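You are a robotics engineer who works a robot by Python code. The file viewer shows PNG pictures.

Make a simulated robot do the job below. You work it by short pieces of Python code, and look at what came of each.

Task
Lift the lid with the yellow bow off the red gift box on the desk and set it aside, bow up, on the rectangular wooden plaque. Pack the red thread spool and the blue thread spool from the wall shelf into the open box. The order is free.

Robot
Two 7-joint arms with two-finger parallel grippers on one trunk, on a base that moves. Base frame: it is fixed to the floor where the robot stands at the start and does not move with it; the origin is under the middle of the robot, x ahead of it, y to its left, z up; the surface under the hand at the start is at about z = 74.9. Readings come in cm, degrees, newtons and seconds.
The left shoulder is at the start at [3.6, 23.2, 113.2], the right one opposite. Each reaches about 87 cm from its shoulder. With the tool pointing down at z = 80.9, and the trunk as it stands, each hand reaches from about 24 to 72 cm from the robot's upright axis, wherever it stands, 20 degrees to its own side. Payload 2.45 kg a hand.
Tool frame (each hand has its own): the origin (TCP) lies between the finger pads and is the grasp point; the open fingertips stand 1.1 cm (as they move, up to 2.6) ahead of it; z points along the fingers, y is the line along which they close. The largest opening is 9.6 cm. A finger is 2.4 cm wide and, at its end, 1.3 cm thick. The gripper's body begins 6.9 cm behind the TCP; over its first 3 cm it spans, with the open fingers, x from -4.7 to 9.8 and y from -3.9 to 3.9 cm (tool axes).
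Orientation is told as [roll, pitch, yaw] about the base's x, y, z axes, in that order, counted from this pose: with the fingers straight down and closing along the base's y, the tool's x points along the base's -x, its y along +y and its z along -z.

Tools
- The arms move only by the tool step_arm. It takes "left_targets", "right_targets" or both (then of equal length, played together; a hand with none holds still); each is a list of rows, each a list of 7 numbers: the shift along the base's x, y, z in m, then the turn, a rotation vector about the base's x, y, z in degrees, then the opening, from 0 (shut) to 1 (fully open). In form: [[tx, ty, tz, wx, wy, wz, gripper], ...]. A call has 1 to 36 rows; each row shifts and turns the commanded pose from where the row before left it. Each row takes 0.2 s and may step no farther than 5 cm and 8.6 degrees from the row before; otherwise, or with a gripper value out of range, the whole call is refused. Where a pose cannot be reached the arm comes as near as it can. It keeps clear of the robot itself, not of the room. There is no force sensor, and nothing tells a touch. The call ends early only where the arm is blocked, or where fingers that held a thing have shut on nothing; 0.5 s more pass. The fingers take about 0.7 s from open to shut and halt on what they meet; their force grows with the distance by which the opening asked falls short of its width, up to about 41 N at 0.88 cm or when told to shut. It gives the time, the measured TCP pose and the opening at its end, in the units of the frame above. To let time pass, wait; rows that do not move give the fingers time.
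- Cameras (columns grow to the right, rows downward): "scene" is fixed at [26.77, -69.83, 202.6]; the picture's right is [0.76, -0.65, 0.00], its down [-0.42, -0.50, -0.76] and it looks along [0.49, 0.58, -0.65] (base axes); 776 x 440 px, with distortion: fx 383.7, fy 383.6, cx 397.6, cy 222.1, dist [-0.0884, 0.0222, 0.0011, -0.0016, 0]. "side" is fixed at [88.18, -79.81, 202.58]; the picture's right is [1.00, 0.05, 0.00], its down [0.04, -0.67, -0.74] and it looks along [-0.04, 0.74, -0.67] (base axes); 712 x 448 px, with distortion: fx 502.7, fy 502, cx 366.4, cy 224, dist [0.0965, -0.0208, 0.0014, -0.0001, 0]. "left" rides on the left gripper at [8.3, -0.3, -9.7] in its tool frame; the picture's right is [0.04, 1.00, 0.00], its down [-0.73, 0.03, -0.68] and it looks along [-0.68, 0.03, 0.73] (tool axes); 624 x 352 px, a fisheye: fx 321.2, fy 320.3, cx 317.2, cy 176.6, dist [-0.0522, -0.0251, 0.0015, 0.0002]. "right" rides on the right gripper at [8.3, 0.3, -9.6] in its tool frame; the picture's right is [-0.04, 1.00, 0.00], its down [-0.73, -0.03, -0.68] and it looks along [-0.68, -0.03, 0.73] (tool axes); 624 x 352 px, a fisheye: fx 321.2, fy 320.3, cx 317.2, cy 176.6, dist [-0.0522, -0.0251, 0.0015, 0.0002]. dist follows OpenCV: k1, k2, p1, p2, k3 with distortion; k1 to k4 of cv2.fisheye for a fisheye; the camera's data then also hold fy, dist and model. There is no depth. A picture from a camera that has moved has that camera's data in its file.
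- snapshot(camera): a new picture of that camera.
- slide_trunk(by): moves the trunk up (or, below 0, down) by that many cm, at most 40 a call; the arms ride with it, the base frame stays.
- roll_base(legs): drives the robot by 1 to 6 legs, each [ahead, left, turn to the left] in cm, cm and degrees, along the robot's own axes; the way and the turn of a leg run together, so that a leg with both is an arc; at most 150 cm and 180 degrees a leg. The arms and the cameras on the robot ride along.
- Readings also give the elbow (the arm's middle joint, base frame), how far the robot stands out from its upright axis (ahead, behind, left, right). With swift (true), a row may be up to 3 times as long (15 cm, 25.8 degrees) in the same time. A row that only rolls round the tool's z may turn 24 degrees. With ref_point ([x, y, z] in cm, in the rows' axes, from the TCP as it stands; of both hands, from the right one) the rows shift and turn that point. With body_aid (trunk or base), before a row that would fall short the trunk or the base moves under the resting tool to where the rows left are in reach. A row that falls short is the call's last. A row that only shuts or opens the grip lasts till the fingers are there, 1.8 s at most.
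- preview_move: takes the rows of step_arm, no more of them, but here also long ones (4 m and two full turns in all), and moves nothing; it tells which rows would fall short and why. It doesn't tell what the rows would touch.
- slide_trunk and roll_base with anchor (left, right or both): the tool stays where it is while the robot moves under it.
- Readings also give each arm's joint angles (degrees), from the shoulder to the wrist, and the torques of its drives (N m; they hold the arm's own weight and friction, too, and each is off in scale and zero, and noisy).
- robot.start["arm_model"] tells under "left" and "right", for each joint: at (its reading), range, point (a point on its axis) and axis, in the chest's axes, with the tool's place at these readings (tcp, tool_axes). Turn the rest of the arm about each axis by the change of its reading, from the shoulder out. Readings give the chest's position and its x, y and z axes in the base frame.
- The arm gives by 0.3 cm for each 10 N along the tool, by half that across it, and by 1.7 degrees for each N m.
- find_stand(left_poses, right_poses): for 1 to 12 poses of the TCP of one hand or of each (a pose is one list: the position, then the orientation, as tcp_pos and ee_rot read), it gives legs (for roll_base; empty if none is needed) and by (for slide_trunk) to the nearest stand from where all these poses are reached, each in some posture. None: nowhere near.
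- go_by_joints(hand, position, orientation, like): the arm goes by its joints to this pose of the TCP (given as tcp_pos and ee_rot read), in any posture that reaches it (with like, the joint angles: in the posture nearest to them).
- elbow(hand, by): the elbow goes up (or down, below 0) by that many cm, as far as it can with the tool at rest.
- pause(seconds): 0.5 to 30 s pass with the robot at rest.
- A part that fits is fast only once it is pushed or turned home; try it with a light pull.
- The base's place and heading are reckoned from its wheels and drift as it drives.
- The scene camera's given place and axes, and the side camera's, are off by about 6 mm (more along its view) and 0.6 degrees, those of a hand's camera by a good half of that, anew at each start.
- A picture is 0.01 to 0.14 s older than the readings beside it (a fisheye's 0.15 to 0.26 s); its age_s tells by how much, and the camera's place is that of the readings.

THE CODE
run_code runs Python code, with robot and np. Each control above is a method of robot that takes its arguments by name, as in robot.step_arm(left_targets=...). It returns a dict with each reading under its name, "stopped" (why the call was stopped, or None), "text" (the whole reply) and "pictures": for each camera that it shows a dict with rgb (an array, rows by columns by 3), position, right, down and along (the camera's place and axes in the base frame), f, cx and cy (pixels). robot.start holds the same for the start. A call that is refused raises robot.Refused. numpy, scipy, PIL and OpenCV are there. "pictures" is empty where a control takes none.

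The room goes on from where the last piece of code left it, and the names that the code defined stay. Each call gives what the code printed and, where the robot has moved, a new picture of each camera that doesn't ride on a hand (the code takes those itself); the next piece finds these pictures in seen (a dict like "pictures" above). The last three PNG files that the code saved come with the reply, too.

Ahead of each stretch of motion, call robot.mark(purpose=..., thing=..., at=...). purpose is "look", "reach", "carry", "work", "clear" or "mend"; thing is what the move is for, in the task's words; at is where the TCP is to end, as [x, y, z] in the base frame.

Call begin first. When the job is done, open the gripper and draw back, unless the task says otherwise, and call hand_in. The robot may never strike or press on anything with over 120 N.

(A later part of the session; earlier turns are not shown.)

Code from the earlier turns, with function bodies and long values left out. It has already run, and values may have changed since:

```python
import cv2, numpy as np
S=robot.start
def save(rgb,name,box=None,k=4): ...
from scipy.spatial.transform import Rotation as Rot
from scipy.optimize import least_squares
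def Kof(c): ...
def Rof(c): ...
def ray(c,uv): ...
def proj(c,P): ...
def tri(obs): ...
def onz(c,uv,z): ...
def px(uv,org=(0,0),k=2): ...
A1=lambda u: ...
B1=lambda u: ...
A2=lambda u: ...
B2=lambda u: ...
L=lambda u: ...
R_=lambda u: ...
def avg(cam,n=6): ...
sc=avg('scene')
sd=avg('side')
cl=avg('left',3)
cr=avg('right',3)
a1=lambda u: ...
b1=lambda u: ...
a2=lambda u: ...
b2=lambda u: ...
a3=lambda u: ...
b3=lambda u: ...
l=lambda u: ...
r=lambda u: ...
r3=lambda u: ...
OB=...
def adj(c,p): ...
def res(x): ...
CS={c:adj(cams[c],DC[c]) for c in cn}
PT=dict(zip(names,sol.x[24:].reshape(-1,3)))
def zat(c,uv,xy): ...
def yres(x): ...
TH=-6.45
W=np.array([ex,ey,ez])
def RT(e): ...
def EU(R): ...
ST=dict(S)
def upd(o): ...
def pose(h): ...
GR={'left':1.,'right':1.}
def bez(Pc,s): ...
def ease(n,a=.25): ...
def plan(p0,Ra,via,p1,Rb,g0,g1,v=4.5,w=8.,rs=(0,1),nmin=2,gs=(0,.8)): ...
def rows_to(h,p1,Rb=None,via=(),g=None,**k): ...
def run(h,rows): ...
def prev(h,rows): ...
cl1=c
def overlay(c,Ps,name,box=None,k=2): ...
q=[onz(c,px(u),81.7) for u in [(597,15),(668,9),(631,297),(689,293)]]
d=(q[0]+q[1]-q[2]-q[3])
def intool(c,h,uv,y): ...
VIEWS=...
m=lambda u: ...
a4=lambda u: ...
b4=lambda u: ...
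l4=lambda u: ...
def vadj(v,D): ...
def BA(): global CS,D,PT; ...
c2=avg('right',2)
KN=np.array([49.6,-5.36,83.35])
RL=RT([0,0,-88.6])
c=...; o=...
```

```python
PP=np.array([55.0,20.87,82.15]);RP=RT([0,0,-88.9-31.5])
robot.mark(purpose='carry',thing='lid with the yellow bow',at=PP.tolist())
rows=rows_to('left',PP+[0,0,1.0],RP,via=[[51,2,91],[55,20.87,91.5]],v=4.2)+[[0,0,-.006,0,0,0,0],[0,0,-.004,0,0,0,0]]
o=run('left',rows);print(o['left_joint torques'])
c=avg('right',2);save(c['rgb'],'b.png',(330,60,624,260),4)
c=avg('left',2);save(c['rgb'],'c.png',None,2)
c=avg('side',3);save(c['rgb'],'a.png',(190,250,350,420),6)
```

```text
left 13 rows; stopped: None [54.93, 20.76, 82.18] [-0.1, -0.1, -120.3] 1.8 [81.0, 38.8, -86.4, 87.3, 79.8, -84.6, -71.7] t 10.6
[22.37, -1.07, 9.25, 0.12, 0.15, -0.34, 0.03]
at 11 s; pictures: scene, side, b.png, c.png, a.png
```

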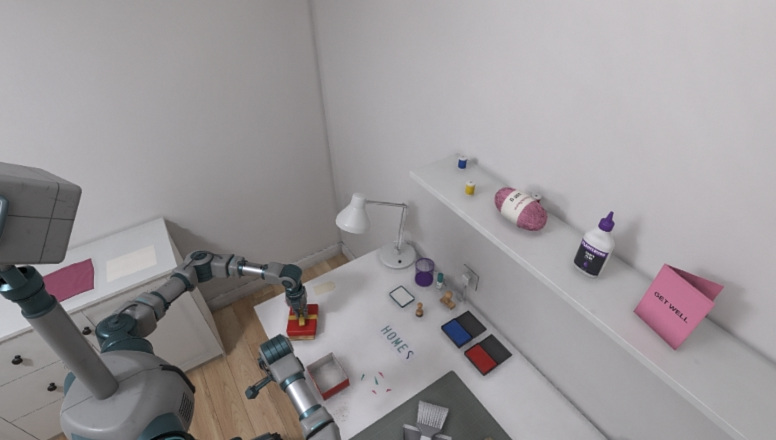

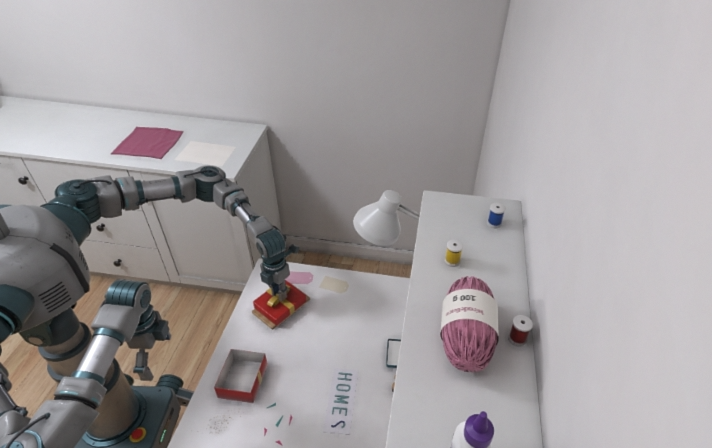

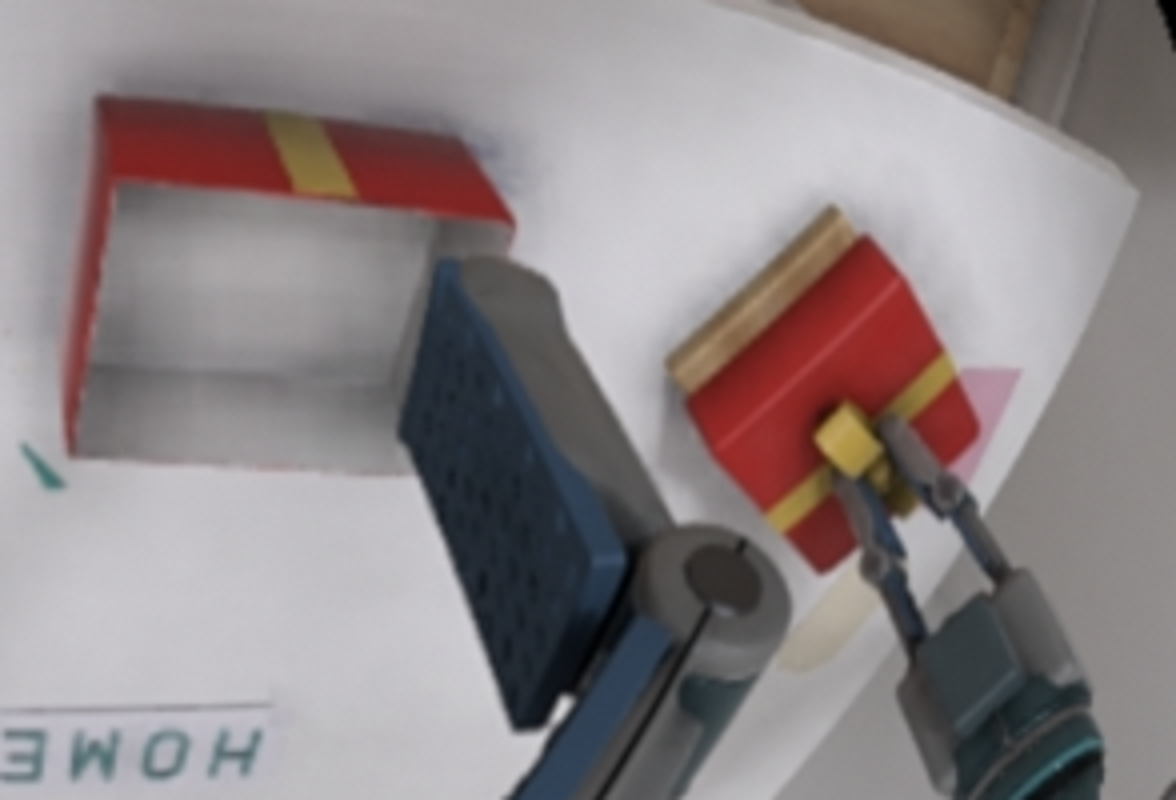

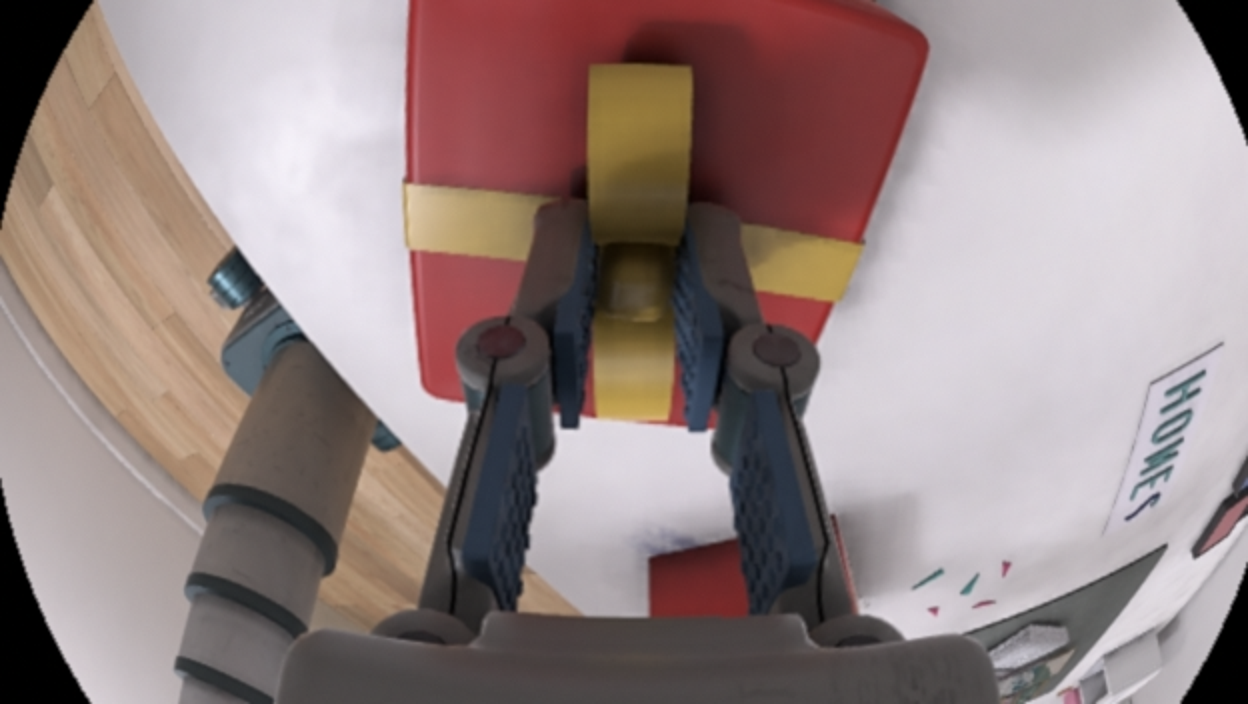

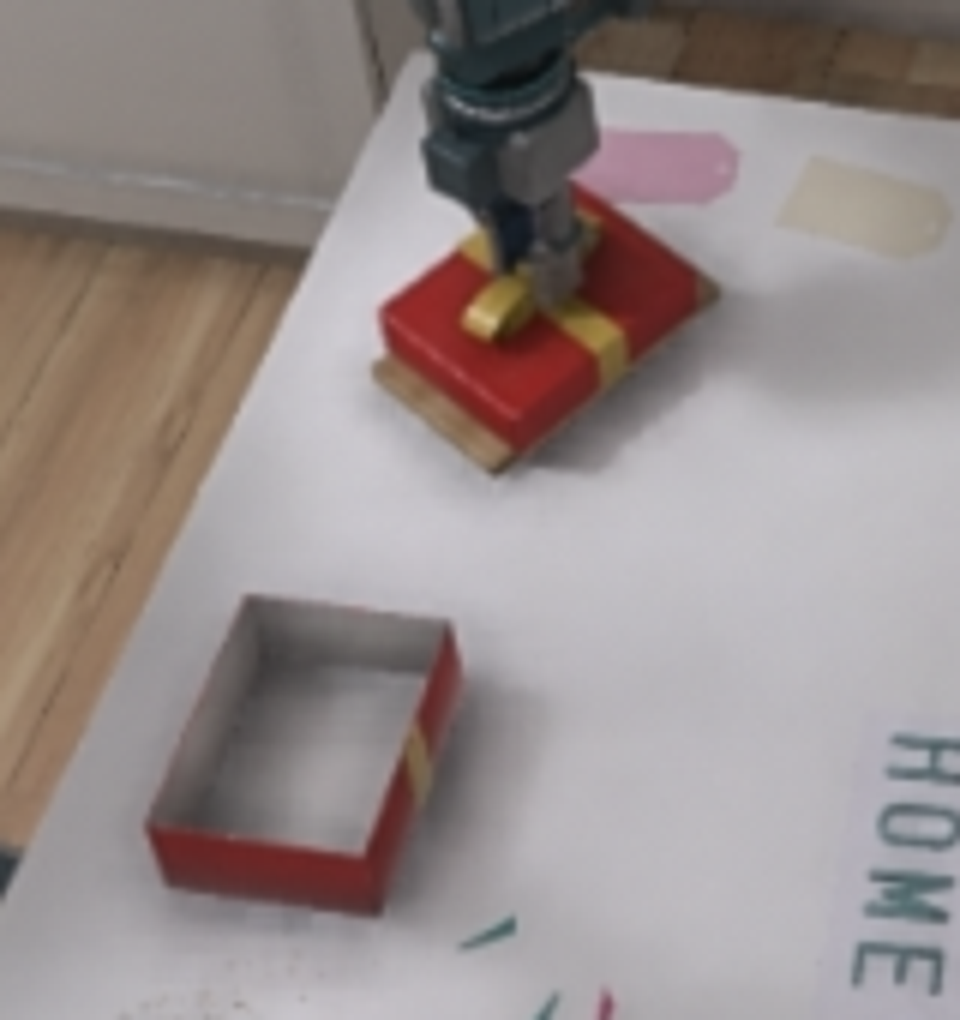

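```python
cl3=avg('left',1)
for u in [(218,487),(338,560),(188,583),(305,630),(175,665),(285,345)]:
    d=ray(cl3,px(u));P=zat(cl3,px(u),[0,0]);print('column',P,np.hypot(*P[:2]).round(1))
robot.mark(purpose='clear',thing='lid with the yellow bow',at=[44,27,98])
o=run('left',[[0,0,0,0,0,0,.45]]+plan(*pose('left'),[[55,20.8,95]],np.array([44,27,98.]),pose('left')[1],.45,.45))
AM=S['arm_model']
def fk(h,q):
    m=AM[h];R=np.eye(3);t=np.zeros(3);pts=[]
    for i in range(7):
        p=np.array(m['point'][i]);a=np.array(m['axis'][i]);pts.append(R@p+t)
        Ri=Rot.from_rotvec(a*np.radians(q[i]-m['at'][i])).as_matrix()
        t=R@(p-Ri@p)+t;R=R@Ri
    return R@np.array(m['tcp'])+t,R@np.array(m['tool_axes']).T,np.array(pts)
def chest(): return np.array(ST['chest position']),np.array(ST['chest axes']).T
cp,cR=chest();print(cp,cR)
p,R,_=fk('left',ST['left_joint angles']);print(cp+cR@p,EU(cR@R))
for e in (2,10,20,30,40,50):
    q=list(AM['right']['at']);q[3]=e;pts=fk('right',q)[2];print(e,np.linalg.norm(pts[5]-pts[1]))
c=avg('side',3);save(c['rgb'],'a.png',(190,250,350,420),6)
c=avg('scene',3);save(c['rgb'],'b.png',(270,270,400,420),7)
print(ST['text'])
```

```text
column [-2.38  6.84 61.41] 7.2
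column [ 4.53 -7.01 63.25] 8.3
column [-2.28  6.42 73.43] 6.8
column [ 3.49 -5.7  72.49] 6.7
column [-2.07  5.57 82.72] 5.9
column [-2.36  6.74 38.94] 7.1
left 8 rows; stopped: None [44.24, 27.18, 97.92] [0.2, -0.1, -120.2] 4.36 [92.8, 59.4, -77.7, 115.0, 93.6, -99.9, -64.5] t 13.2
[  2.11   0.09 112.98] [[ 1.    0.    0.08]
 [-0.    1.    0.  ]
 [-0.08 -0.    1.  ]]
[43.79 27.23 98.19] [   0.44    0.1  -120.31]
2 66.08784776905586
10 66.2710066892481
20 66.04672185165782
30 65.32062458007262
40 64.09826754572764
50 62.38900129826164
t: 13.2
left_tcp_pos: [44.24, 27.18, 97.92]
left_ee_rot: [0.2, -0.1, -120.2]
left_gripper_width: 4.36
left_joint angles: [92.8, 59.4, -77.7, 115.0, 93.6, -99.9, -64.5]
left_joint torques: [16.02, -2.06, 8.41, -1.59, 0.23, -0.41, -0.06]
left_elbow: [23.61, 51.1, 113.19]
right_tcp_pos: [35.41, -14.42, 99.83]
right_ee_rot: [-0.1, 0.0, 0.0]
right_gripper_width: 9.61
right_joint angles: [96.5, 45.0, -76.8, 130.0, -79.4, 100.2, -93.9]
right_joint torques: [14.65, 1.13, 9.01, -1.51, -0.2, 0.18, -0.22]
right_elbow: [29.82, -45.4, 114.77]
left joints allow a turn about the tool's z of: [100.0, -230.0]
trunk travel left (down, up): [-30.0, 26.7]
robot x, y, heading: [0.04, -0.02, -0.0]
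stands out: [50.2, 27.5, 58.6, 52.4]
chest position: [2.11, 0.09, 112.98]
chest axes: [[0.9967, -0.0001, -0.0814], [0.0, 1.0, -0.0008], [0.0814, 0.0008, 0.9967]]
at 13 s; pictures: scene, side, a.png, b.png
```

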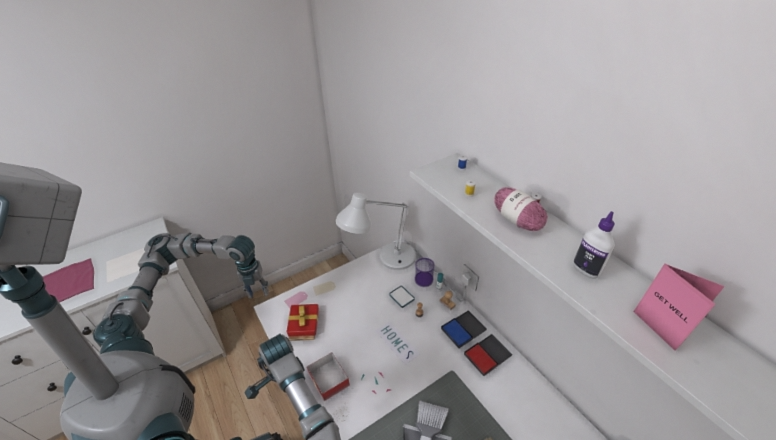

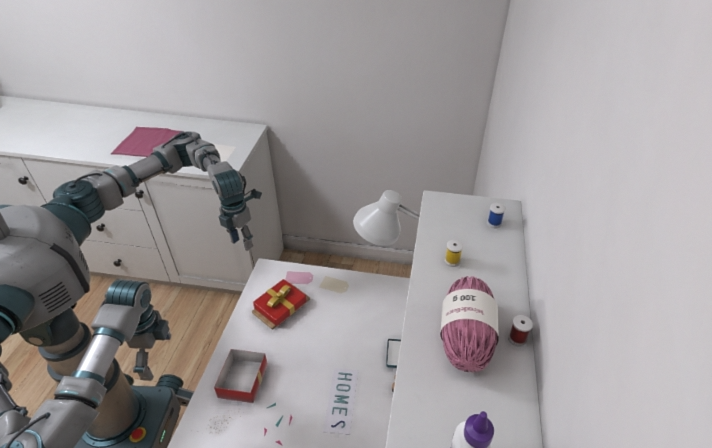

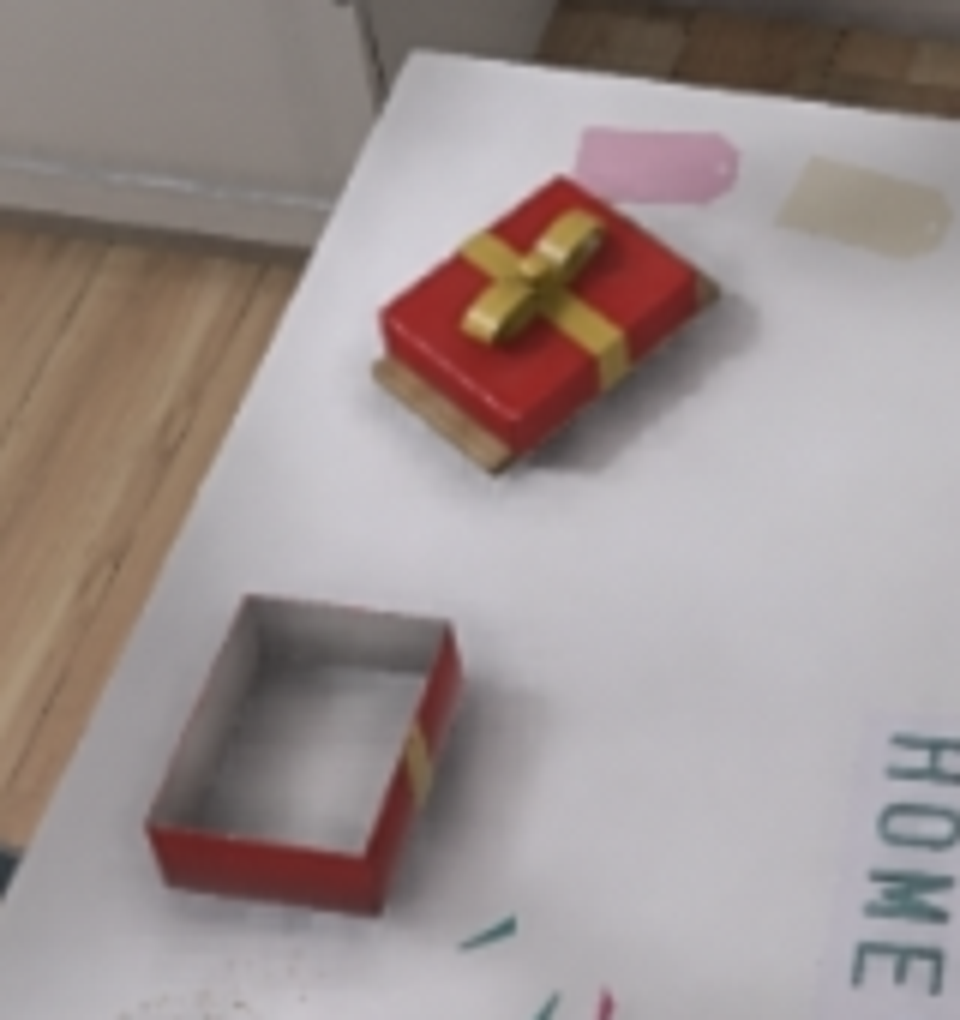

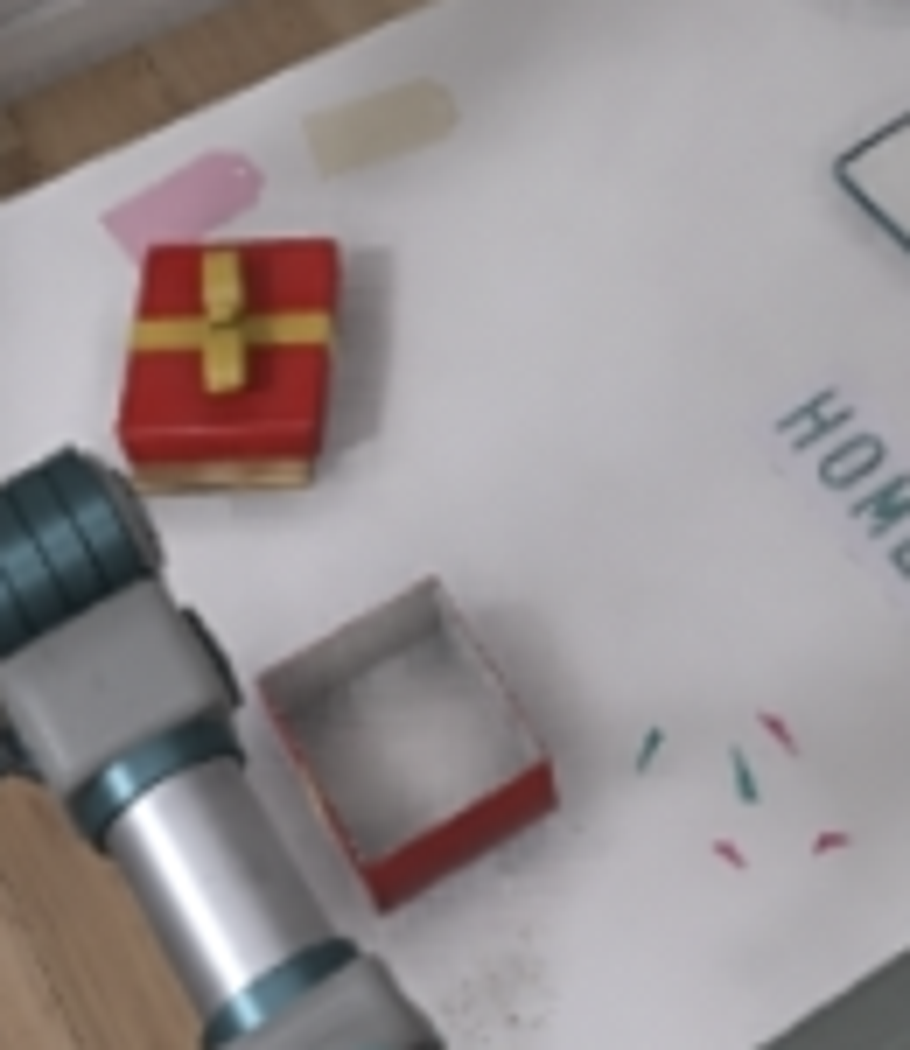

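```python
c=avg('left',3);save(c['rgb'],'a.png',None,2);cl4=c
SC,SD=CS['sc'],CS['sd']
for u,z in [((675,845),15),((765,900),10),((690,885),28)]:print(onz(SD,px(u,(0,170),4),z))
BX=[tri([(SC,px(a,(270,270),7)),(SD,px(b,(190,250),6))]) for a,b in [((433,576),(452,620)),((256,680),(245,595)),((366,873),(146,825)),((550,757),(366,855))]]
for b in BX:print(b,W@b[0])
BC=np.mean([b[0] for b in BX],0);print(BC,W@BC)
def ik(h,p,R,q0):
    m=AM[h];lo,hi=np.array(m['range']).T
    def f(q):
        a,b,_=fk(h,q);return np.r_[(a-p)*3,Rot.from_matrix(b@R.T).as_rotvec(degrees=True),.002*(q-q0),.3*((2*q-lo-hi)/(hi-lo))**4]
    s=least_squares(f,np.clip(q0,lo+.1,hi-.1),bounds=(lo,hi));return s.x,np.linalg.norm(f(s.x)[:6])
Rz=lambda a:Rot.from_euler('z',a,degrees=True).as_matrix()
for hd,ax in [(55,[23.5,-1,139.7]),(45,[24.5,1,139.7])]:
    q=np.array(ST['right_joint angles']);Rc=Rz(hd);print(hd)
    for nm,p,t,y in [('mid',[80,5,146],25,20),('blue',[107.7,7.3,140.3],35,5),('mid',[75,3,135],35,30),('mid',[55,2,100],35,70),('box',[49.9,2,79],35,90),('mid',[75,-8,135],30,30),('prered',[107,-19.3,151],30,0),('redup',[110.6,-19.3,146],25,0),('red',[111.1,-19.3,141],25,0),('box',[49.9,-2.5,79.5],25,90)]:
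        q,e=ik('right',Rc.T@(np.array(p)-ax),Rc.T@RT([0,-t,y]),q);print(nm,q.round(0),round(e,2),(Rc@fk('right',q)[2][3]+ax).round(0))
```

```text
[ 1.26 27.65 15.  ]
[10.22 24.87 10.  ]
[10.18 16.28 28.  ]
(array([55.02,  0.13, 79.97]), [0.02, 0.02]) [54.66  6.31 79.97]
(array([45.1 ,  0.91, 80.05]), [0.03, 0.03]) [44.72  5.97 80.05]
(array([ 43.97, -10.83,  79.95]), [0.07, 0.07]) [44.91 -5.82 79.95]
(array([ 53.9 , -11.72,  79.96]), [0.02, 0.02]) [54.88 -5.59 79.96]
[49.5  -5.38 79.98] [49.79  0.22 79.98]
55
mid [ 138.   75.  -98.  115.  -87.  112. -110.] 0.0 [ 75. -25. 148.]
blue [ 118.   64. -103.   66. -111.   84. -131.] 0.0 [ 77. -17. 148.]
mid [ 111.   92.  -81.  143. -100.   99. -108.] 0.0 [ 72. -32. 141.]
mid [ -52.   29.    1.  144. -164.   52. -172.] 5.39 [ 45. -40. 119.]
box [ -29.   43.  -34.  106. -164.   23. -172.] 6.01 [ 55. -34. 116.]
mid [  67.  128.  -45.  144.  -83.   74. -130.] 0.29 [ 57. -43. 149.]
prered [   4.  121.   -2.   57.  -77.   81. -157.] 0.0 [ 69. -29. 157.]
redup [ -15.  117.   12.   42.  -76.   83. -165.] 0.0 [ 72. -25. 155.]
red [ -11.  111.    9.   49.  -81.   79. -160.] 0.0 [ 72. -27. 152.]
box [ -34.   45.  -31.  111. -164.   34. -172.] 5.14 [ 55. -36. 117.]
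45
mid [ 135.   66.  -99.  112.  -85.  104. -112.] 0.0 [ 72. -27. 151.]
blue [ 115.   51. -103.   60. -106.   80. -133.] 0.0 [ 75. -16. 149.]
mid [ 118.   82.  -92.  140. -101.   93. -109.] 0.0 [ 71. -33. 144.]
mid [ -43.   36.   -8.  144. -164.   57. -172.] 3.37 [ 44. -40. 117.]
box [ -18.   46.  -47.  105. -164.   24. -172.] 4.66 [ 54. -35. 115.]
mid [  51.  119.  -31.  142.  -84.   70. -129.] 0.0 [ 56. -43. 151.]
prered [ -18.  124.   18.   51.  -73.   79. -159.] 0.0 [ 68. -28. 158.]
redup [ -39.  125.   33.   33.  -71.   82. -168.] 0.01 [ 72. -23. 155.]
red [ -38.  120.   31.   42.  -74.   76. -163.] 0.0 [ 72. -25. 153.]
box [ -23.   49.  -44.  110. -164.   35. -172.] 3.75 [ 54. -37. 117.]
at 13 s; pictures: a.png
```

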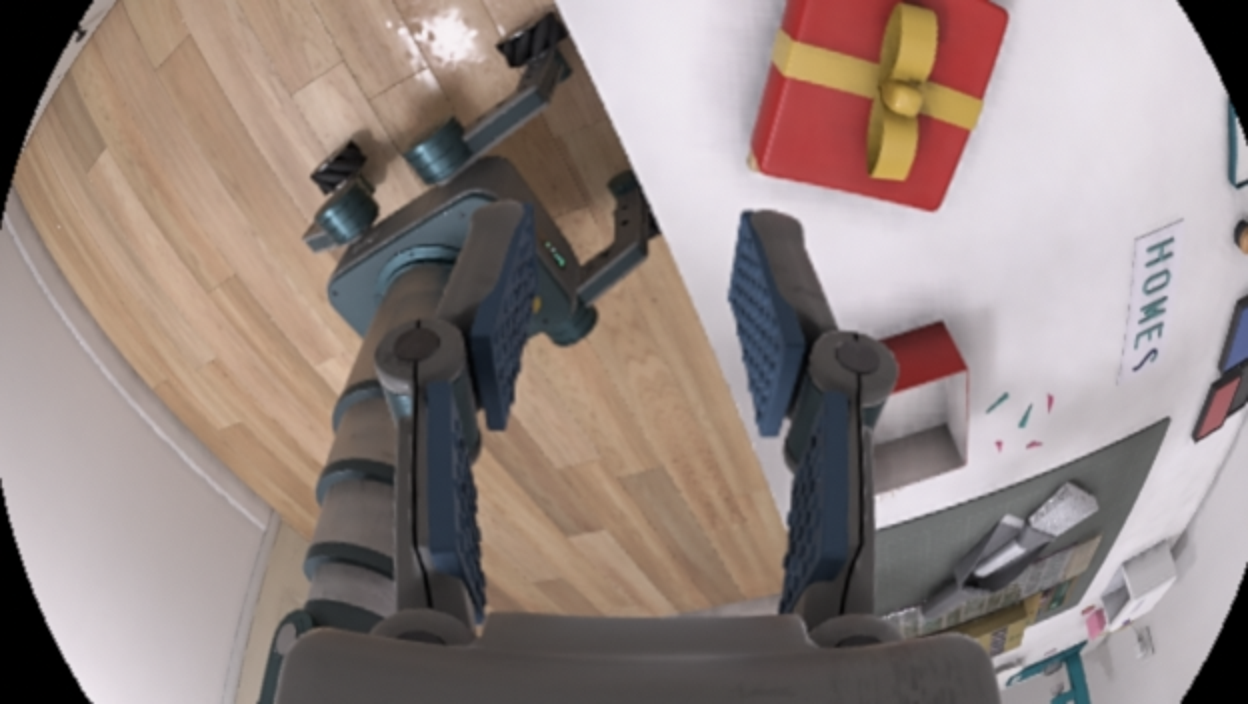

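```python
for u,z in [((558,15),7),((500,45),7),((530,38),12),((655,225),7),((625,182),8),((315,180),7)]:
    P=onz(cl4,px(u),z);print(P,np.hypot(*P[:2]).round(1),np.degrees(np.arctan2(P[1],P[0])).round())
rng=np.random.default_rng(0)
lo,hi=np.array(AM['right']['range']).T
for hd,ax in [(50,[23.5,-5,139.7]),(50,[23.5,-12,139.7]),(50,[23.5,-5,120])]:
  Rc=Rz(hd);print(hd,ax)
  for t,y in [(25,0),(25,45),(25,90),(25,135),(25,180)]:
    best=[]
    for k in range(5):
        q0=np.array([rng.uniform(-30,90),rng.uniform(10,70),rng.uniform(-110,-20),100,-90,60,-100])
        q,e=ik('right',Rc.T@(np.array([49.8,0,79.5])-ax),Rc.T@RT([0,-t,y]),q0)
        if q[5]>0:best.append((e*10-np.minimum(q-lo,hi-q).min(),q,e))
    if best:
        _,q,e=min(best,key=lambda a:a[0]);print(t,y,q.round(0),round(e,2),(Rc@fk('right',q)[2][3]+ax).round(0))
```

```text
[27.97 21.43  7.  ] 35.2 37.0
[17.34 21.84  7.  ] 27.9 52.0
[23.42 20.99 12.  ] 31.4 42.0
[ 23.   -21.29   7.  ] 31.3 -43.0
[ 22.7  -10.38   8.  ] 25.0 -25.0
[-27.77  20.69   7.  ] 34.6 143.0
50 [23.5, -5, 139.7]
25 0 [  47.   24. -128.  104. -159.   84.  -15.] 0.0 [ 66.  -9. 116.]
25 45 [  59.   17. -147.  108. -164.   72.  -37.] 7.82 [ 66.  -3. 120.]
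25 90 [ -17.   40.  -42.  108. -164.   43. -172.] 3.31 [ 54. -37. 113.]
25 135 [  48.   47. -123.  104. -158.   22. -166.] 0.0 [ 72. -20. 122.]
25 180 [   8.   42.  -58.   97. -122.   65.   89.] 0.0 [ 62. -28. 113.]
50 [23.5, -12, 139.7]
25 0 [  48.   18. -122.   95. -153.   83.  -22.] 0.0 [ 64. -13. 116.]
25 45 [  62.   12. -147.  102. -164.   67.  -35.] 1.78 [ 65.  -7. 122.]
25 90 [  -8.   33.  -46.  103. -164.   49. -172.] 2.58 [ 54. -38. 110.]
25 135 [  57.   36. -129.   98. -152.   20. -161.] 0.0 [ 71. -20. 123.]
25 180 [  28.   37.  -78.   88. -113.   59.   95.] 0.0 [ 65. -27. 114.]
50 [23.5, -5, 120]
25 0 [  69.   27. -127.  139. -141.  103.   -6.] 0.0 [ 71.  -5. 107.]
25 45 [  77.   26. -145.  144. -164.   90.  -37.] 2.86 [ 72.  -4. 111.]
25 90 [   0.   62.  -57.  144. -164.   66. -146.] 3.06 [ 66. -36. 102.]
25 135 [  78.   63. -133.  139. -142.   38. -172.] 0.0 [ 76. -25. 115.]
25 180 [-66. 147.  12. 135. -94.  10. 125.] 12.07 [ 74.  -9. 129.]
at 13 s; pictures: none, as the robot has not moved
```

```python
def ik2(h,p,R,q0):
    def f(q):
        a,b,_=fk(h,q);return np.r_[(a-p)*3,Rot.from_matrix(b@R.T).as_rotvec(degrees=True),.01*(q-q0),.4*((2*q-lo-hi)/(hi-lo))**6]
    s=least_squares(f,np.clip(q0,lo+.1,hi-.1),bounds=(lo,hi),max_nfev=30);return s.x,np.linalg.norm(f(s.x)[:6])
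for hd,ax,yb in [(53,[23.5,-1,139.7],-10),(53,[23.5,-1,139.7],-45),(53,[23.5,-1,139.7],-90)]:
    q=np.array(ST['right_joint angles']);Rc=Rz(hd);print(hd,yb)
    for nm,p,t,y in [('mid',[85,5,146],25,20),('blue',[107.7,7.3,140.3],28,5),('m',[88,6,143],28,0),('m',[82,5,128],28,yb*.2),('m',[73,3,112],28,yb*.5),('m',[60,2,96],28,yb*.8),('above',[49.9,1,88],28,yb),('box',[49.9,1,79.5],28,yb)]:
        q,e=ik2('right',Rc.T@(np.array(p)-ax),Rc.T@RT([0,-t,y]),q);pts=fk('right',q)[2];print(nm,q.round(0),round(e,2),(Rc@pts[3]+ax).round(0),'wrist in chest',pts[5].round())
```

```text
53 -10
mid [ 119.   73.  -81.  105.  -95.  113. -120.] 0.01 [ 75. -24. 147.] wrist in chest [ 34. -41.  25.]
blue [ 111.   57.  -91.   54. -110.   90. -139.] 0.02 [ 77. -14. 147.] wrist in chest [ 51. -55.  19.]
m [ 125.   70.  -96.  103. -101.  110. -102.] 0.01 [ 75. -23. 148.] wrist in chest [ 39. -40.  22.]
m [ 115.   78. -105.  126. -108.  100.  -81.] 0.01 [ 75. -26. 143.] wrist in chest [ 34. -35.   7.]
m [  94.   75. -116.  140. -129.   92.  -53.] 0.01 [ 76. -24. 139.] wrist in chest [ 28. -29.  -9.]
m [  64.   49. -122.  134. -151.   96.  -18.] 0.01 [ 75. -12. 128.] wrist in chest [ 20. -19. -25.]
above [  50.   30. -126.  122. -154.  100.   -2.] 0.01 [ 69.  -5. 119.] wrist in chest [ 13. -11. -33.]
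box [  45.   25. -129.  105. -156.   88.   -2.] 0.01 [ 66.  -4. 116.] wrist in chest [ 13. -11. -42.]
53 -45
mid [ 119.   73.  -81.  105.  -95.  113. -120.] 0.01 [ 75. -24. 147.] wrist in chest [ 34. -41.  25.]
blue [ 111.   57.  -91.   54. -110.   90. -139.] 0.02 [ 77. -14. 147.] wrist in chest [ 51. -55.  19.]
m [ 125.   70.  -96.  103. -101.  110. -102.] 0.01 [ 75. -23. 148.] wrist in chest [ 39. -40.  22.]
m [ 115.   76. -106.  124. -107.  102.  -74.] 0.01 [ 75. -25. 144.] wrist in chest [ 35. -35.   7.]
m [  94.   70. -116.  135. -121.   97.  -36.] 0.01 [ 77. -21. 140.] wrist in chest [ 31. -28.  -9.]
m [  66.   46. -118.  128. -132.   96.    3.] 0.01 [ 75.  -9. 128.] wrist in chest [ 24. -18. -25.]
above [  51.   31. -118.  117. -134.   96.   22.] 0.0 [ 69.  -4. 120.] wrist in chest [ 19. -10. -33.]
box [  45.   26. -120.  100. -138.   86.   18.] 0.0 [ 66.  -4. 116.] wrist in chest [ 19. -10. -42.]
53 -90
mid [ 119.   73.  -81.  105.  -95.  113. -120.] 0.01 [ 75. -24. 147.] wrist in chest [ 34. -41.  25.]
blue [ 111.   57.  -91.   54. -110.   90. -139.] 0.02 [ 77. -14. 147.] wrist in chest [ 51. -55.  19.]
m [ 125.   70.  -96.  103. -101.  110. -102.] 0.01 [ 75. -23. 148.] wrist in chest [ 39. -40.  22.]
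m [ 115.   73. -108.  122. -105.  105.  -65.] 0.01 [ 76. -24. 144.] wrist in chest [ 37. -34.   7.]
m [  96.   65. -116.  128. -109.   99.  -17.] 0.01 [ 77. -18. 140.] wrist in chest [ 34. -28.  -9.]
m [  69.   48. -116.  120. -112.   89.   26.] 0.01 [ 76.  -9. 130.] wrist in chest [ 30. -19. -25.]
above [  54.   37. -113.  112. -115.   82.   49.] 0.0 [ 71.  -7. 122.] wrist in chest [ 25. -14. -33.]
box [  46.   31. -114.   95. -119.   75.   42.] 0.0 [ 68.  -6. 118.] wrist in chest [ 25. -14. -42.]
at 13 s; pictures: none, as the robot has not moved
```

```python
robot.mark(purpose='reach',thing='blue thread spool',at=[108.0,-4.9,140.5])
o=upd(robot.slide_trunk(by=26.5));print(o['stopped'],o['chest position'],o['chest axes'],o['trunk travel left (down, up)'])
d=W.T@[23.5,-1.5,0];th=46.5
al=Rz(-th/2)@d*np.radians(th/2)/np.sin(np.radians(th/2));print(d,al)
o=upd(robot.roll_base(legs=[[float(al[0]),float(al[1]),th]]));print(o['text'])
cr2=avg('right',3);cl5=avg('left',3);save(cr2['rgb'],'a.png',None,2);save(cl5['rgb'],'b.png',None,2)
Rr2=pose('right')[1];Rl5=pose('left')[1]
```

```text
None [0.46, 0.12, 139.61] [[1.0, 0.0, -0.0028], [0.0, 1.0, -0.0007], [0.0028, 0.0007, 1.0]] [-56.5, 0.2]
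[23.18 -4.13  0.  ] [ 20.22 -13.31   0.  ]
t: 19.9
left_tcp_pos: [33.25, 47.45, 124.31]
left_ee_rot: [0.1, -0.3, -72.9]
left_gripper_width: 4.36
left_joint angles: [71.8, 53.7, -57.2, 111.6, 86.3, -110.3, -66.2]
left_joint torques: [18.23, 0.59, 8.24, -0.17, 0.23, -0.29, 0.01]
left_elbow: [2.88, 47.42, 134.39]
right_tcp_pos: [57.96, 12.84, 126.48]
right_ee_rot: [-0.1, 0.1, 47.3]
right_gripper_width: 9.61
right_joint angles: [79.1, 41.2, -63.4, 127.2, -84.9, 110.3, -95.0]
right_joint torques: [14.93, 2.01, 8.9, -0.57, -0.16, 0.16, -0.24]
right_elbow: [75.39, -11.95, 135.97]
trunk travel left (down, up): [-56.5, 0.1]
robot x, y, heading: [23.11, -3.54, 47.4]
stands out: [50.3, 29.1, 57.4, 51.3]
chest position: [23.49, -2.99, 139.71]
chest axes: [[0.677, 0.7359, -0.003], [-0.7359, 0.677, -0.0008], [0.0014, 0.0028, 1.0]]
at 20 s; pictures: scene, side, a.png, b.png
```

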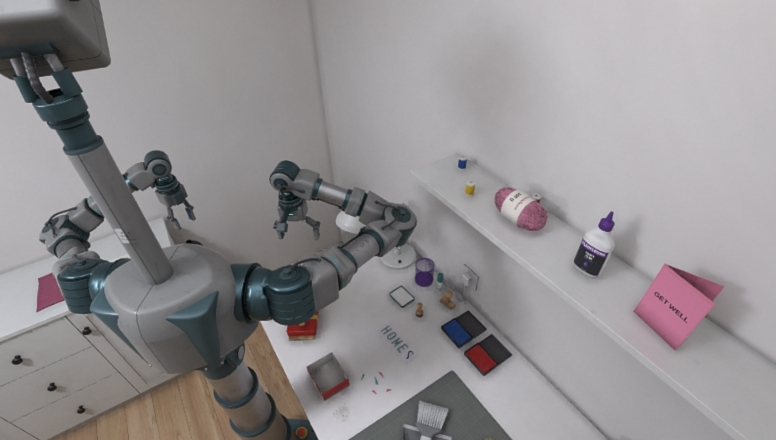

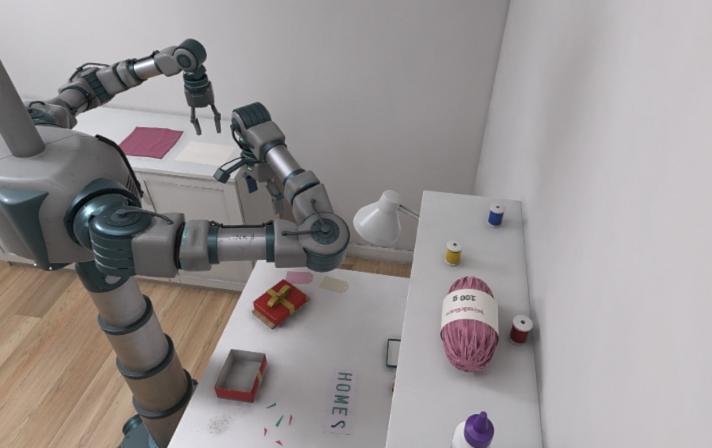

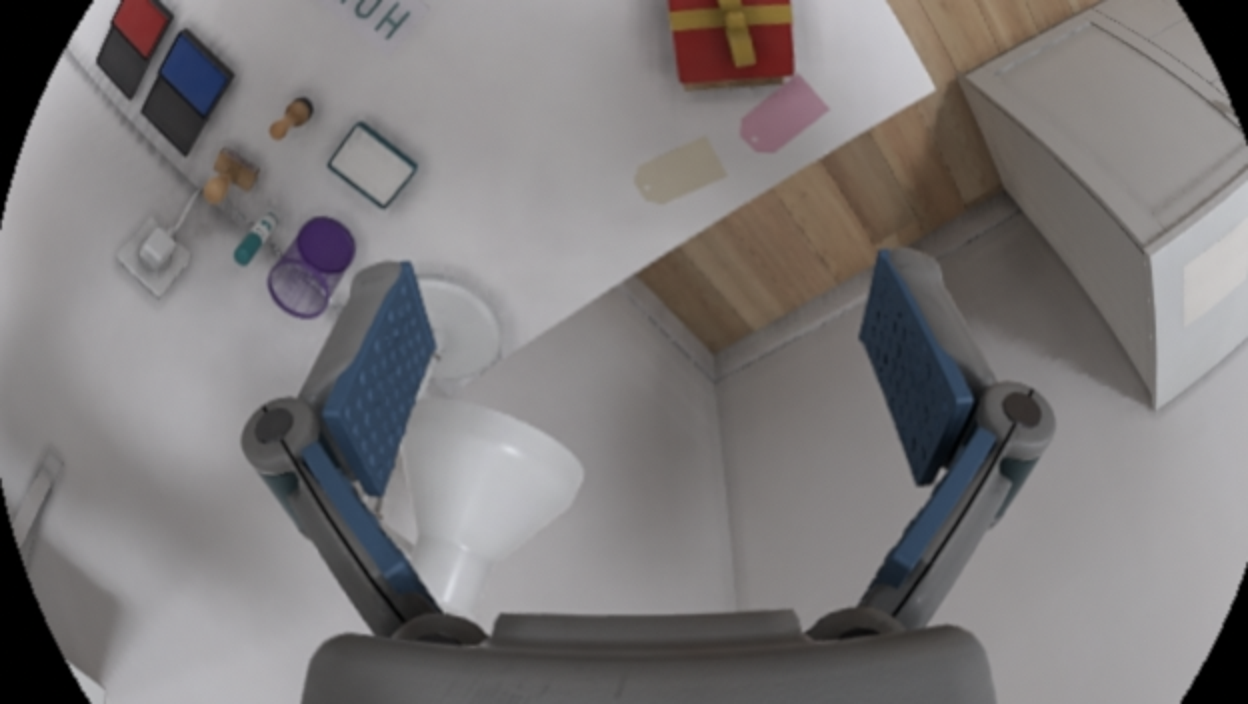

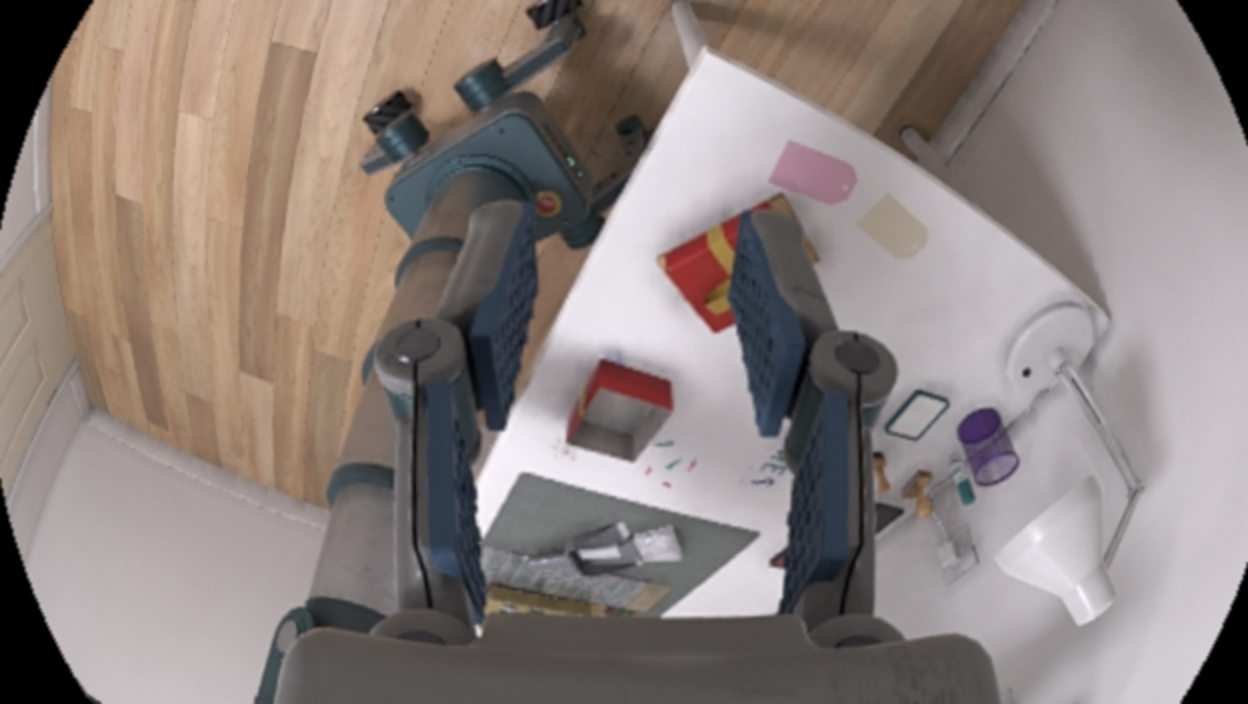

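```python
VIEWS['r2']=(cr2,'R',Rr2);VIEWS['l5']=(cl5,'L',Rl5);MOVED={'r2','l5'}
B0=np.array([23.11,-3.54,0])
for n,u in {'T pinkhole':(755,138),'T pink c':(830,110),'T pink c2':(800,76),'T beige c':(727,175),'T beige c2':(707,138),'T corner':(937,91),'pad1':(417,167),'pad2':(361,123),'T O':(367,6)}.items():OB[n].append(('r2',px(u)))
for n,u in {'T pinkhole':(845,188),'T pink c':(789,141),'T pink c2':(769,182),'T beige c':(888,194),'T beige c2':(857,224),'T corner':(706,47),'pad1':(918,391),'pad2':(886,430),'lampsw':(1027,372),'T mat':(759,534),'T mat2':(523,472),'T conf':(667,484),'T conf5':(649,471),'T conf3':(692,464),'pl1':(783,194),'pl4':(657,260)}.items():OB[n].append(('l5',px(u)))
def vadj(v,D):
    c,g,R=VIEWS[v];p=D[g];c=adj(c,np.r_[R@p[:3],R@p[3:]])
    if v in MOVED:
        o=D['odo'];c=adj(c,np.r_[Rz(o[2])@(c['position']-B0)+B0+[o[0],o[1],0]-c['position'],0,0,o[2]])
    return c
def BA(show=None):
    global D,PT,CS
    names=list(OB);gn=['sc','sd','L','R']
    P0=np.array([PT[n] if n in PT else tri([(VIEWS[c][0],u) for c,u in OB[n]])[0] for n in names])
    def gd(x):
        D={g:x[6*i:6*i+6] for i,g in enumerate(gn)};D['odo']=x[24:27];return D
    by={v:[(i,u) for i,n in enumerate(names) for c,u in OB[n] if c==v] for v in VIEWS}
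    by={v:(np.array([a for a,b in o]),np.array([b for a,b in o])) for v,o in by.items() if o}
    Ti=[i for i,n in enumerate(names) if n.startswith('T ')]
    def res(x):
        D=gd(x);P=x[27:].reshape(-1,3);o=list(x[24:27]/2)
        for i in range(4):
            s=1 if i<2 else .55
            o+=list(x[6*i:6*i+3]/(.5*s))+list(x[6*i+3:6*i+6]/(.4*s))
        for v,(I,U) in by.items(): o+=list((proj(vadj(v,D),P[I])-U).ravel()/(.5 if v[0]=='s' else .8))
        o+=list((P[Ti,2]-74.92)/.1)+[(P[0,2]-P[1,2])/.1,(P[0,2]-P[2,2])/.1,(P[3,2]-P[4,2])/.1]
        return np.array(o)
    sol=least_squares(res,np.r_[np.zeros(27),P0.ravel()],loss='soft_l1')
    D=gd(sol.x);print(sol.cost,D);CS={v:vadj(v,D) for v in VIEWS};PT=dict(zip(names,sol.x[27:].reshape(-1,3)))
    for n in names:
        if show is None or n in show: print(n,PT[n],W@PT[n],[round(float(np.linalg.norm(proj(CS[c],PT[n])[0]-u)),1) for c,u in OB[n]])
BA()
def odo(P):
    o=D['odo'];return Rz(-o[2])@(np.array(P,float)-B0-[o[0],o[1],0])+B0
def true(P):
    o=D['odo'];return Rz(o[2])@(np.array(P,float)-B0)+B0+[o[0],o[1],0]
wp=lambda *a:odo(W.T@np.array(a,float).ravel())
wr=lambda t,y:RT([0,-t,y+TH-D['odo'][2]])
def chain(h,segs):
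    p,R=pose(h);g=GR[h];rows=[]
    for s in segs:
        s=dict(s);p1=np.array(s.pop('p'),float);R1=s.pop('R',R);g1=s.pop('g',g);rows+=plan(p,R,s.pop('via',()),p1,R1,g,g1,**s);p,R,g=p1,R1,g1
    return rows
def longrows(h,ps):
    p,R=pose(h);rows=[]
    for p1,R1 in ps:
        rows.append(list((p1-p)/100)+list(Rot.from_matrix(R1@R.T).as_rotvec(degrees=True))+[GR[h]]);p,R=p1,R1
    return rows
prev('right',longrows('right',[(wp(80,10,145),wr(35,10)),(wp(101,7,147),wr(33,0)),(wp(107.8,7.3,140.3),wr(30,0)),(wp(88,6,144),wr(30,0)),(wp(75,3,115),wr(30,-40)),(wp(49.8,-2,88),wr(30,-90)),(wp(49.8,-2,79),wr(30,-90)),(wp(49.8,-2,88),wr(30,-90)),(wp(78,-5,125),wr(30,-30)),(wp(85,-15,150),wr(35,0)),(wp(107,-19.3,151),wr(30,0)),(wp(110.6,-19.3,146),wr(25,0)),(wp(111.1,-19.3,141),wr(25,0))]))
```

```text
41.497888625444034 {'sc': array([-0.17, -0.65,  0.41,  0.05,  0.41, -0.22]), 'sd': array([ 0.46,  0.12, -0.19,  0.36, -0.03,  0.56]), 'L': array([-0.37,  0.07,  0.31,  0.01,  0.15,  0.13]), 'R': array([-0.2 , -0.07,  0.14,  0.19,  0.21, -0.11]), 'odo': array([ 0.37, -0.3 , -0.31])}
blue top [108.65  -5.03 140.98] [108.53   7.21 140.98] [0.1, 0.1]
yel top [ 99.99 -15.8  140.98] [101.13  -4.47 140.98] [0.1, 0.0]
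red top [108.84 -31.75 140.99] [111.72 -19.32 140.99] [0.1, 0.1]
shelf fl [ 95.42   4.78 136.48] [ 94.28  15.47 136.48] [0.5, 0.3]
shelf bl [115.14   2.73 136.43] [114.1   15.64 136.43] [0.9, 0.2]
pl1 [56.05 30.09 75.7 ] [52.31 36.19 75.7 ] [0.9, 0.1, 0.6, 1.2, 0.6]
pl2 [63.66 24.18 75.83] [60.54 31.18 75.83] [0.4, 0.3, 0.3, 0.4]
pl3 [53.97 11.81 75.74] [52.3  17.79 75.74] [0.5, 0.2, 0.4, 1.3]
pl4 [46.47 17.67 75.7 ] [44.19 22.78 75.7 ] [0.3, 0.3, 0.3, 0.2]
lid fl [55.59  0.16 80.3 ] [55.22  6.41 80.3 ] [0.3, 0.2, 0.4]
lid nl [45.17  1.43 80.25] [44.72  6.49 80.25] [0.3, 0.1, 0.4]
lid nr [ 43.78 -11.01  80.19] [44.74 -6.02 80.19] [0.3, 0.3, 0.6]
lid fr [ 54.21 -12.15  80.17] [55.23 -5.98 80.17] [0.5, 0.1, 0.5, 1.0]
T pinkhole [62.32 33.26 74.94] [58.19 40.05 74.94] [0.3, 0.1, 0.2, 0.5, 0.4]
T pink c [54.1  35.84 74.96] [49.74 41.69 74.96] [0.3, 0.3, 0.4, 0.7, 0.1, 0.4]
T pink c2 [54.17 30.65 74.96] [50.39 36.54 74.96] [0.1, 0.3, 0.4, 0.9, 0.2]
T beige c [67.32 34.57 74.9 ] [63.01 41.92 74.9 ] [0.5, 0.1, 0.8, 0.3, 0.2]
T beige c2 [65.86 29.65 74.91] [62.11 36.86 74.91] [0.1, 0.2, 0.7, 0.7, 0.2]
T conf [ 62.92 -21.87  74.91] [ 64.98 -14.67  74.91] [0.1, 0.4, 0.4, 0.4, 0.2]
T conf2 [ 59.09 -12.21  74.9 ] [60.09 -5.5  74.9 ] [0.2, 0.1, 0.5, 0.2, 0.3]
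T conf3 [ 64.66 -15.76  74.91] [66.02 -8.4  74.91] [0.3, 0.1, 0.6, 0.3, 0.1, 0.3]
T conf4 [ 61.81 -16.68  74.89] [63.29 -9.63 74.89] [0.4, 0.1, 0.5, 0.5, 0.3]
T conf5 [ 58.82 -19.22  74.92] [ 60.61 -12.49  74.92] [0.2, 0.1, 0.2, 0.2, 0.6]
T O [77.63 -6.11 74.97] [77.83  2.65 74.97] [0.3, 0.5, 0.9, 0.5, 0.2, 1.7]
T corner [42.87 41.62 74.8 ] [37.92 46.18 74.8 ] [0.6, 0.7, 0.4, 0.4, 2.0]
T mat [ 84.62 -31.33  74.95] [ 87.6  -21.62  74.95] [0.4, 0.3, 0.3, 0.1, 0.8]
lampsw [104.12  20.03  76.94] [101.21  31.6   76.94] [0.2, 0.4, 0.3]
lamptop [ 88.62  24.78 118.68] [ 85.27  34.58 118.68] [0.1, 0.1]
pad1 [89.41  9.73 75.35] [87.76 19.71 75.35] [0.3, 1.0, 1.4, 1.0, 0.8, 0.2]
pad2 [89.28  1.18 75.36] [88.58 11.2  75.36] [0.5, 0.2, 0.5, 1.4, 0.7, 1.0]
knot [49.59 -5.41 82.47] [49.89  0.2  82.47] [0.2, 0.2, 0.1, 0.4, 0.2]
T mat2 [ 40.52 -26.3   74.98] [ 43.22 -21.58  74.98] [0.8, 0.3, 0.5]
rib n l [44.29 -3.86 80.45] [44.44  1.14 80.45] [0.1, 0.4, 0.4, 0.7]
rib n r [44.06 -5.69 80.42] [44.42 -0.71 80.42] [0.2, 0.4, 0.3, 0.4]
rib f l [55.2  -5.07 80.39] [55.42  1.17 80.39] [0.2, 0.6, 0.1, 0.0, 0.1]
rib f r [55.04 -6.89 80.37] [55.46 -0.66 80.37] [0.2, 0.3, 0.3, 0.3, 0.3]
every row is in reach
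at 20 s; pictures: scene, side
```

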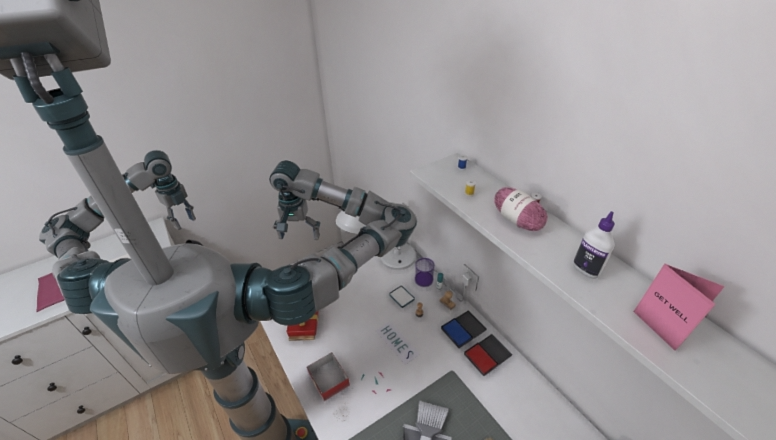

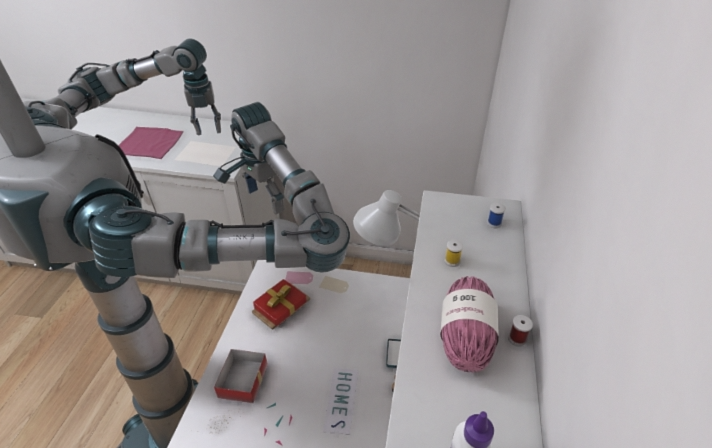

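```python
rows=rows_to('right',wp(102.5,7.3,147),wr(33,0),via=[wp(84,10,147)],g=.6,rs=(0,.65))
t=robot.preview_move(right_targets=rows)['text'];print(t)
if t.startswith('every row is in reach'):
    robot.mark(purpose='reach',thing='blue thread spool',at=wp(108,7.2,140.3).tolist())
    o=run('right',rows);print(o['right_elbow'])
    robot.snapshot(camera='right');cr3=avg('right',3);Rr3=pose('right')[1]
    VIEWS['r3']=(cr3,'R',Rr3);MOVED.add('r3');c=vadj('r3',D)
    overlay(c,[PT[n] for n in('blue top','yel top','red top','shelf bl')]+[PT['blue top']-[0,0,4.5]],'a.png')
```

```text
every row is in reach
right 18 rows; stopped: None [102.42, -3.74, 146.67] [-0.1, -32.8, -6.0] 5.85 [120.9, 61.9, -92.8, 72.4, -113.3, 100.8, -125.0] t 24.0
[74.0, -25.41, 149.21]
at 24 s; pictures: scene, side, a.png
```

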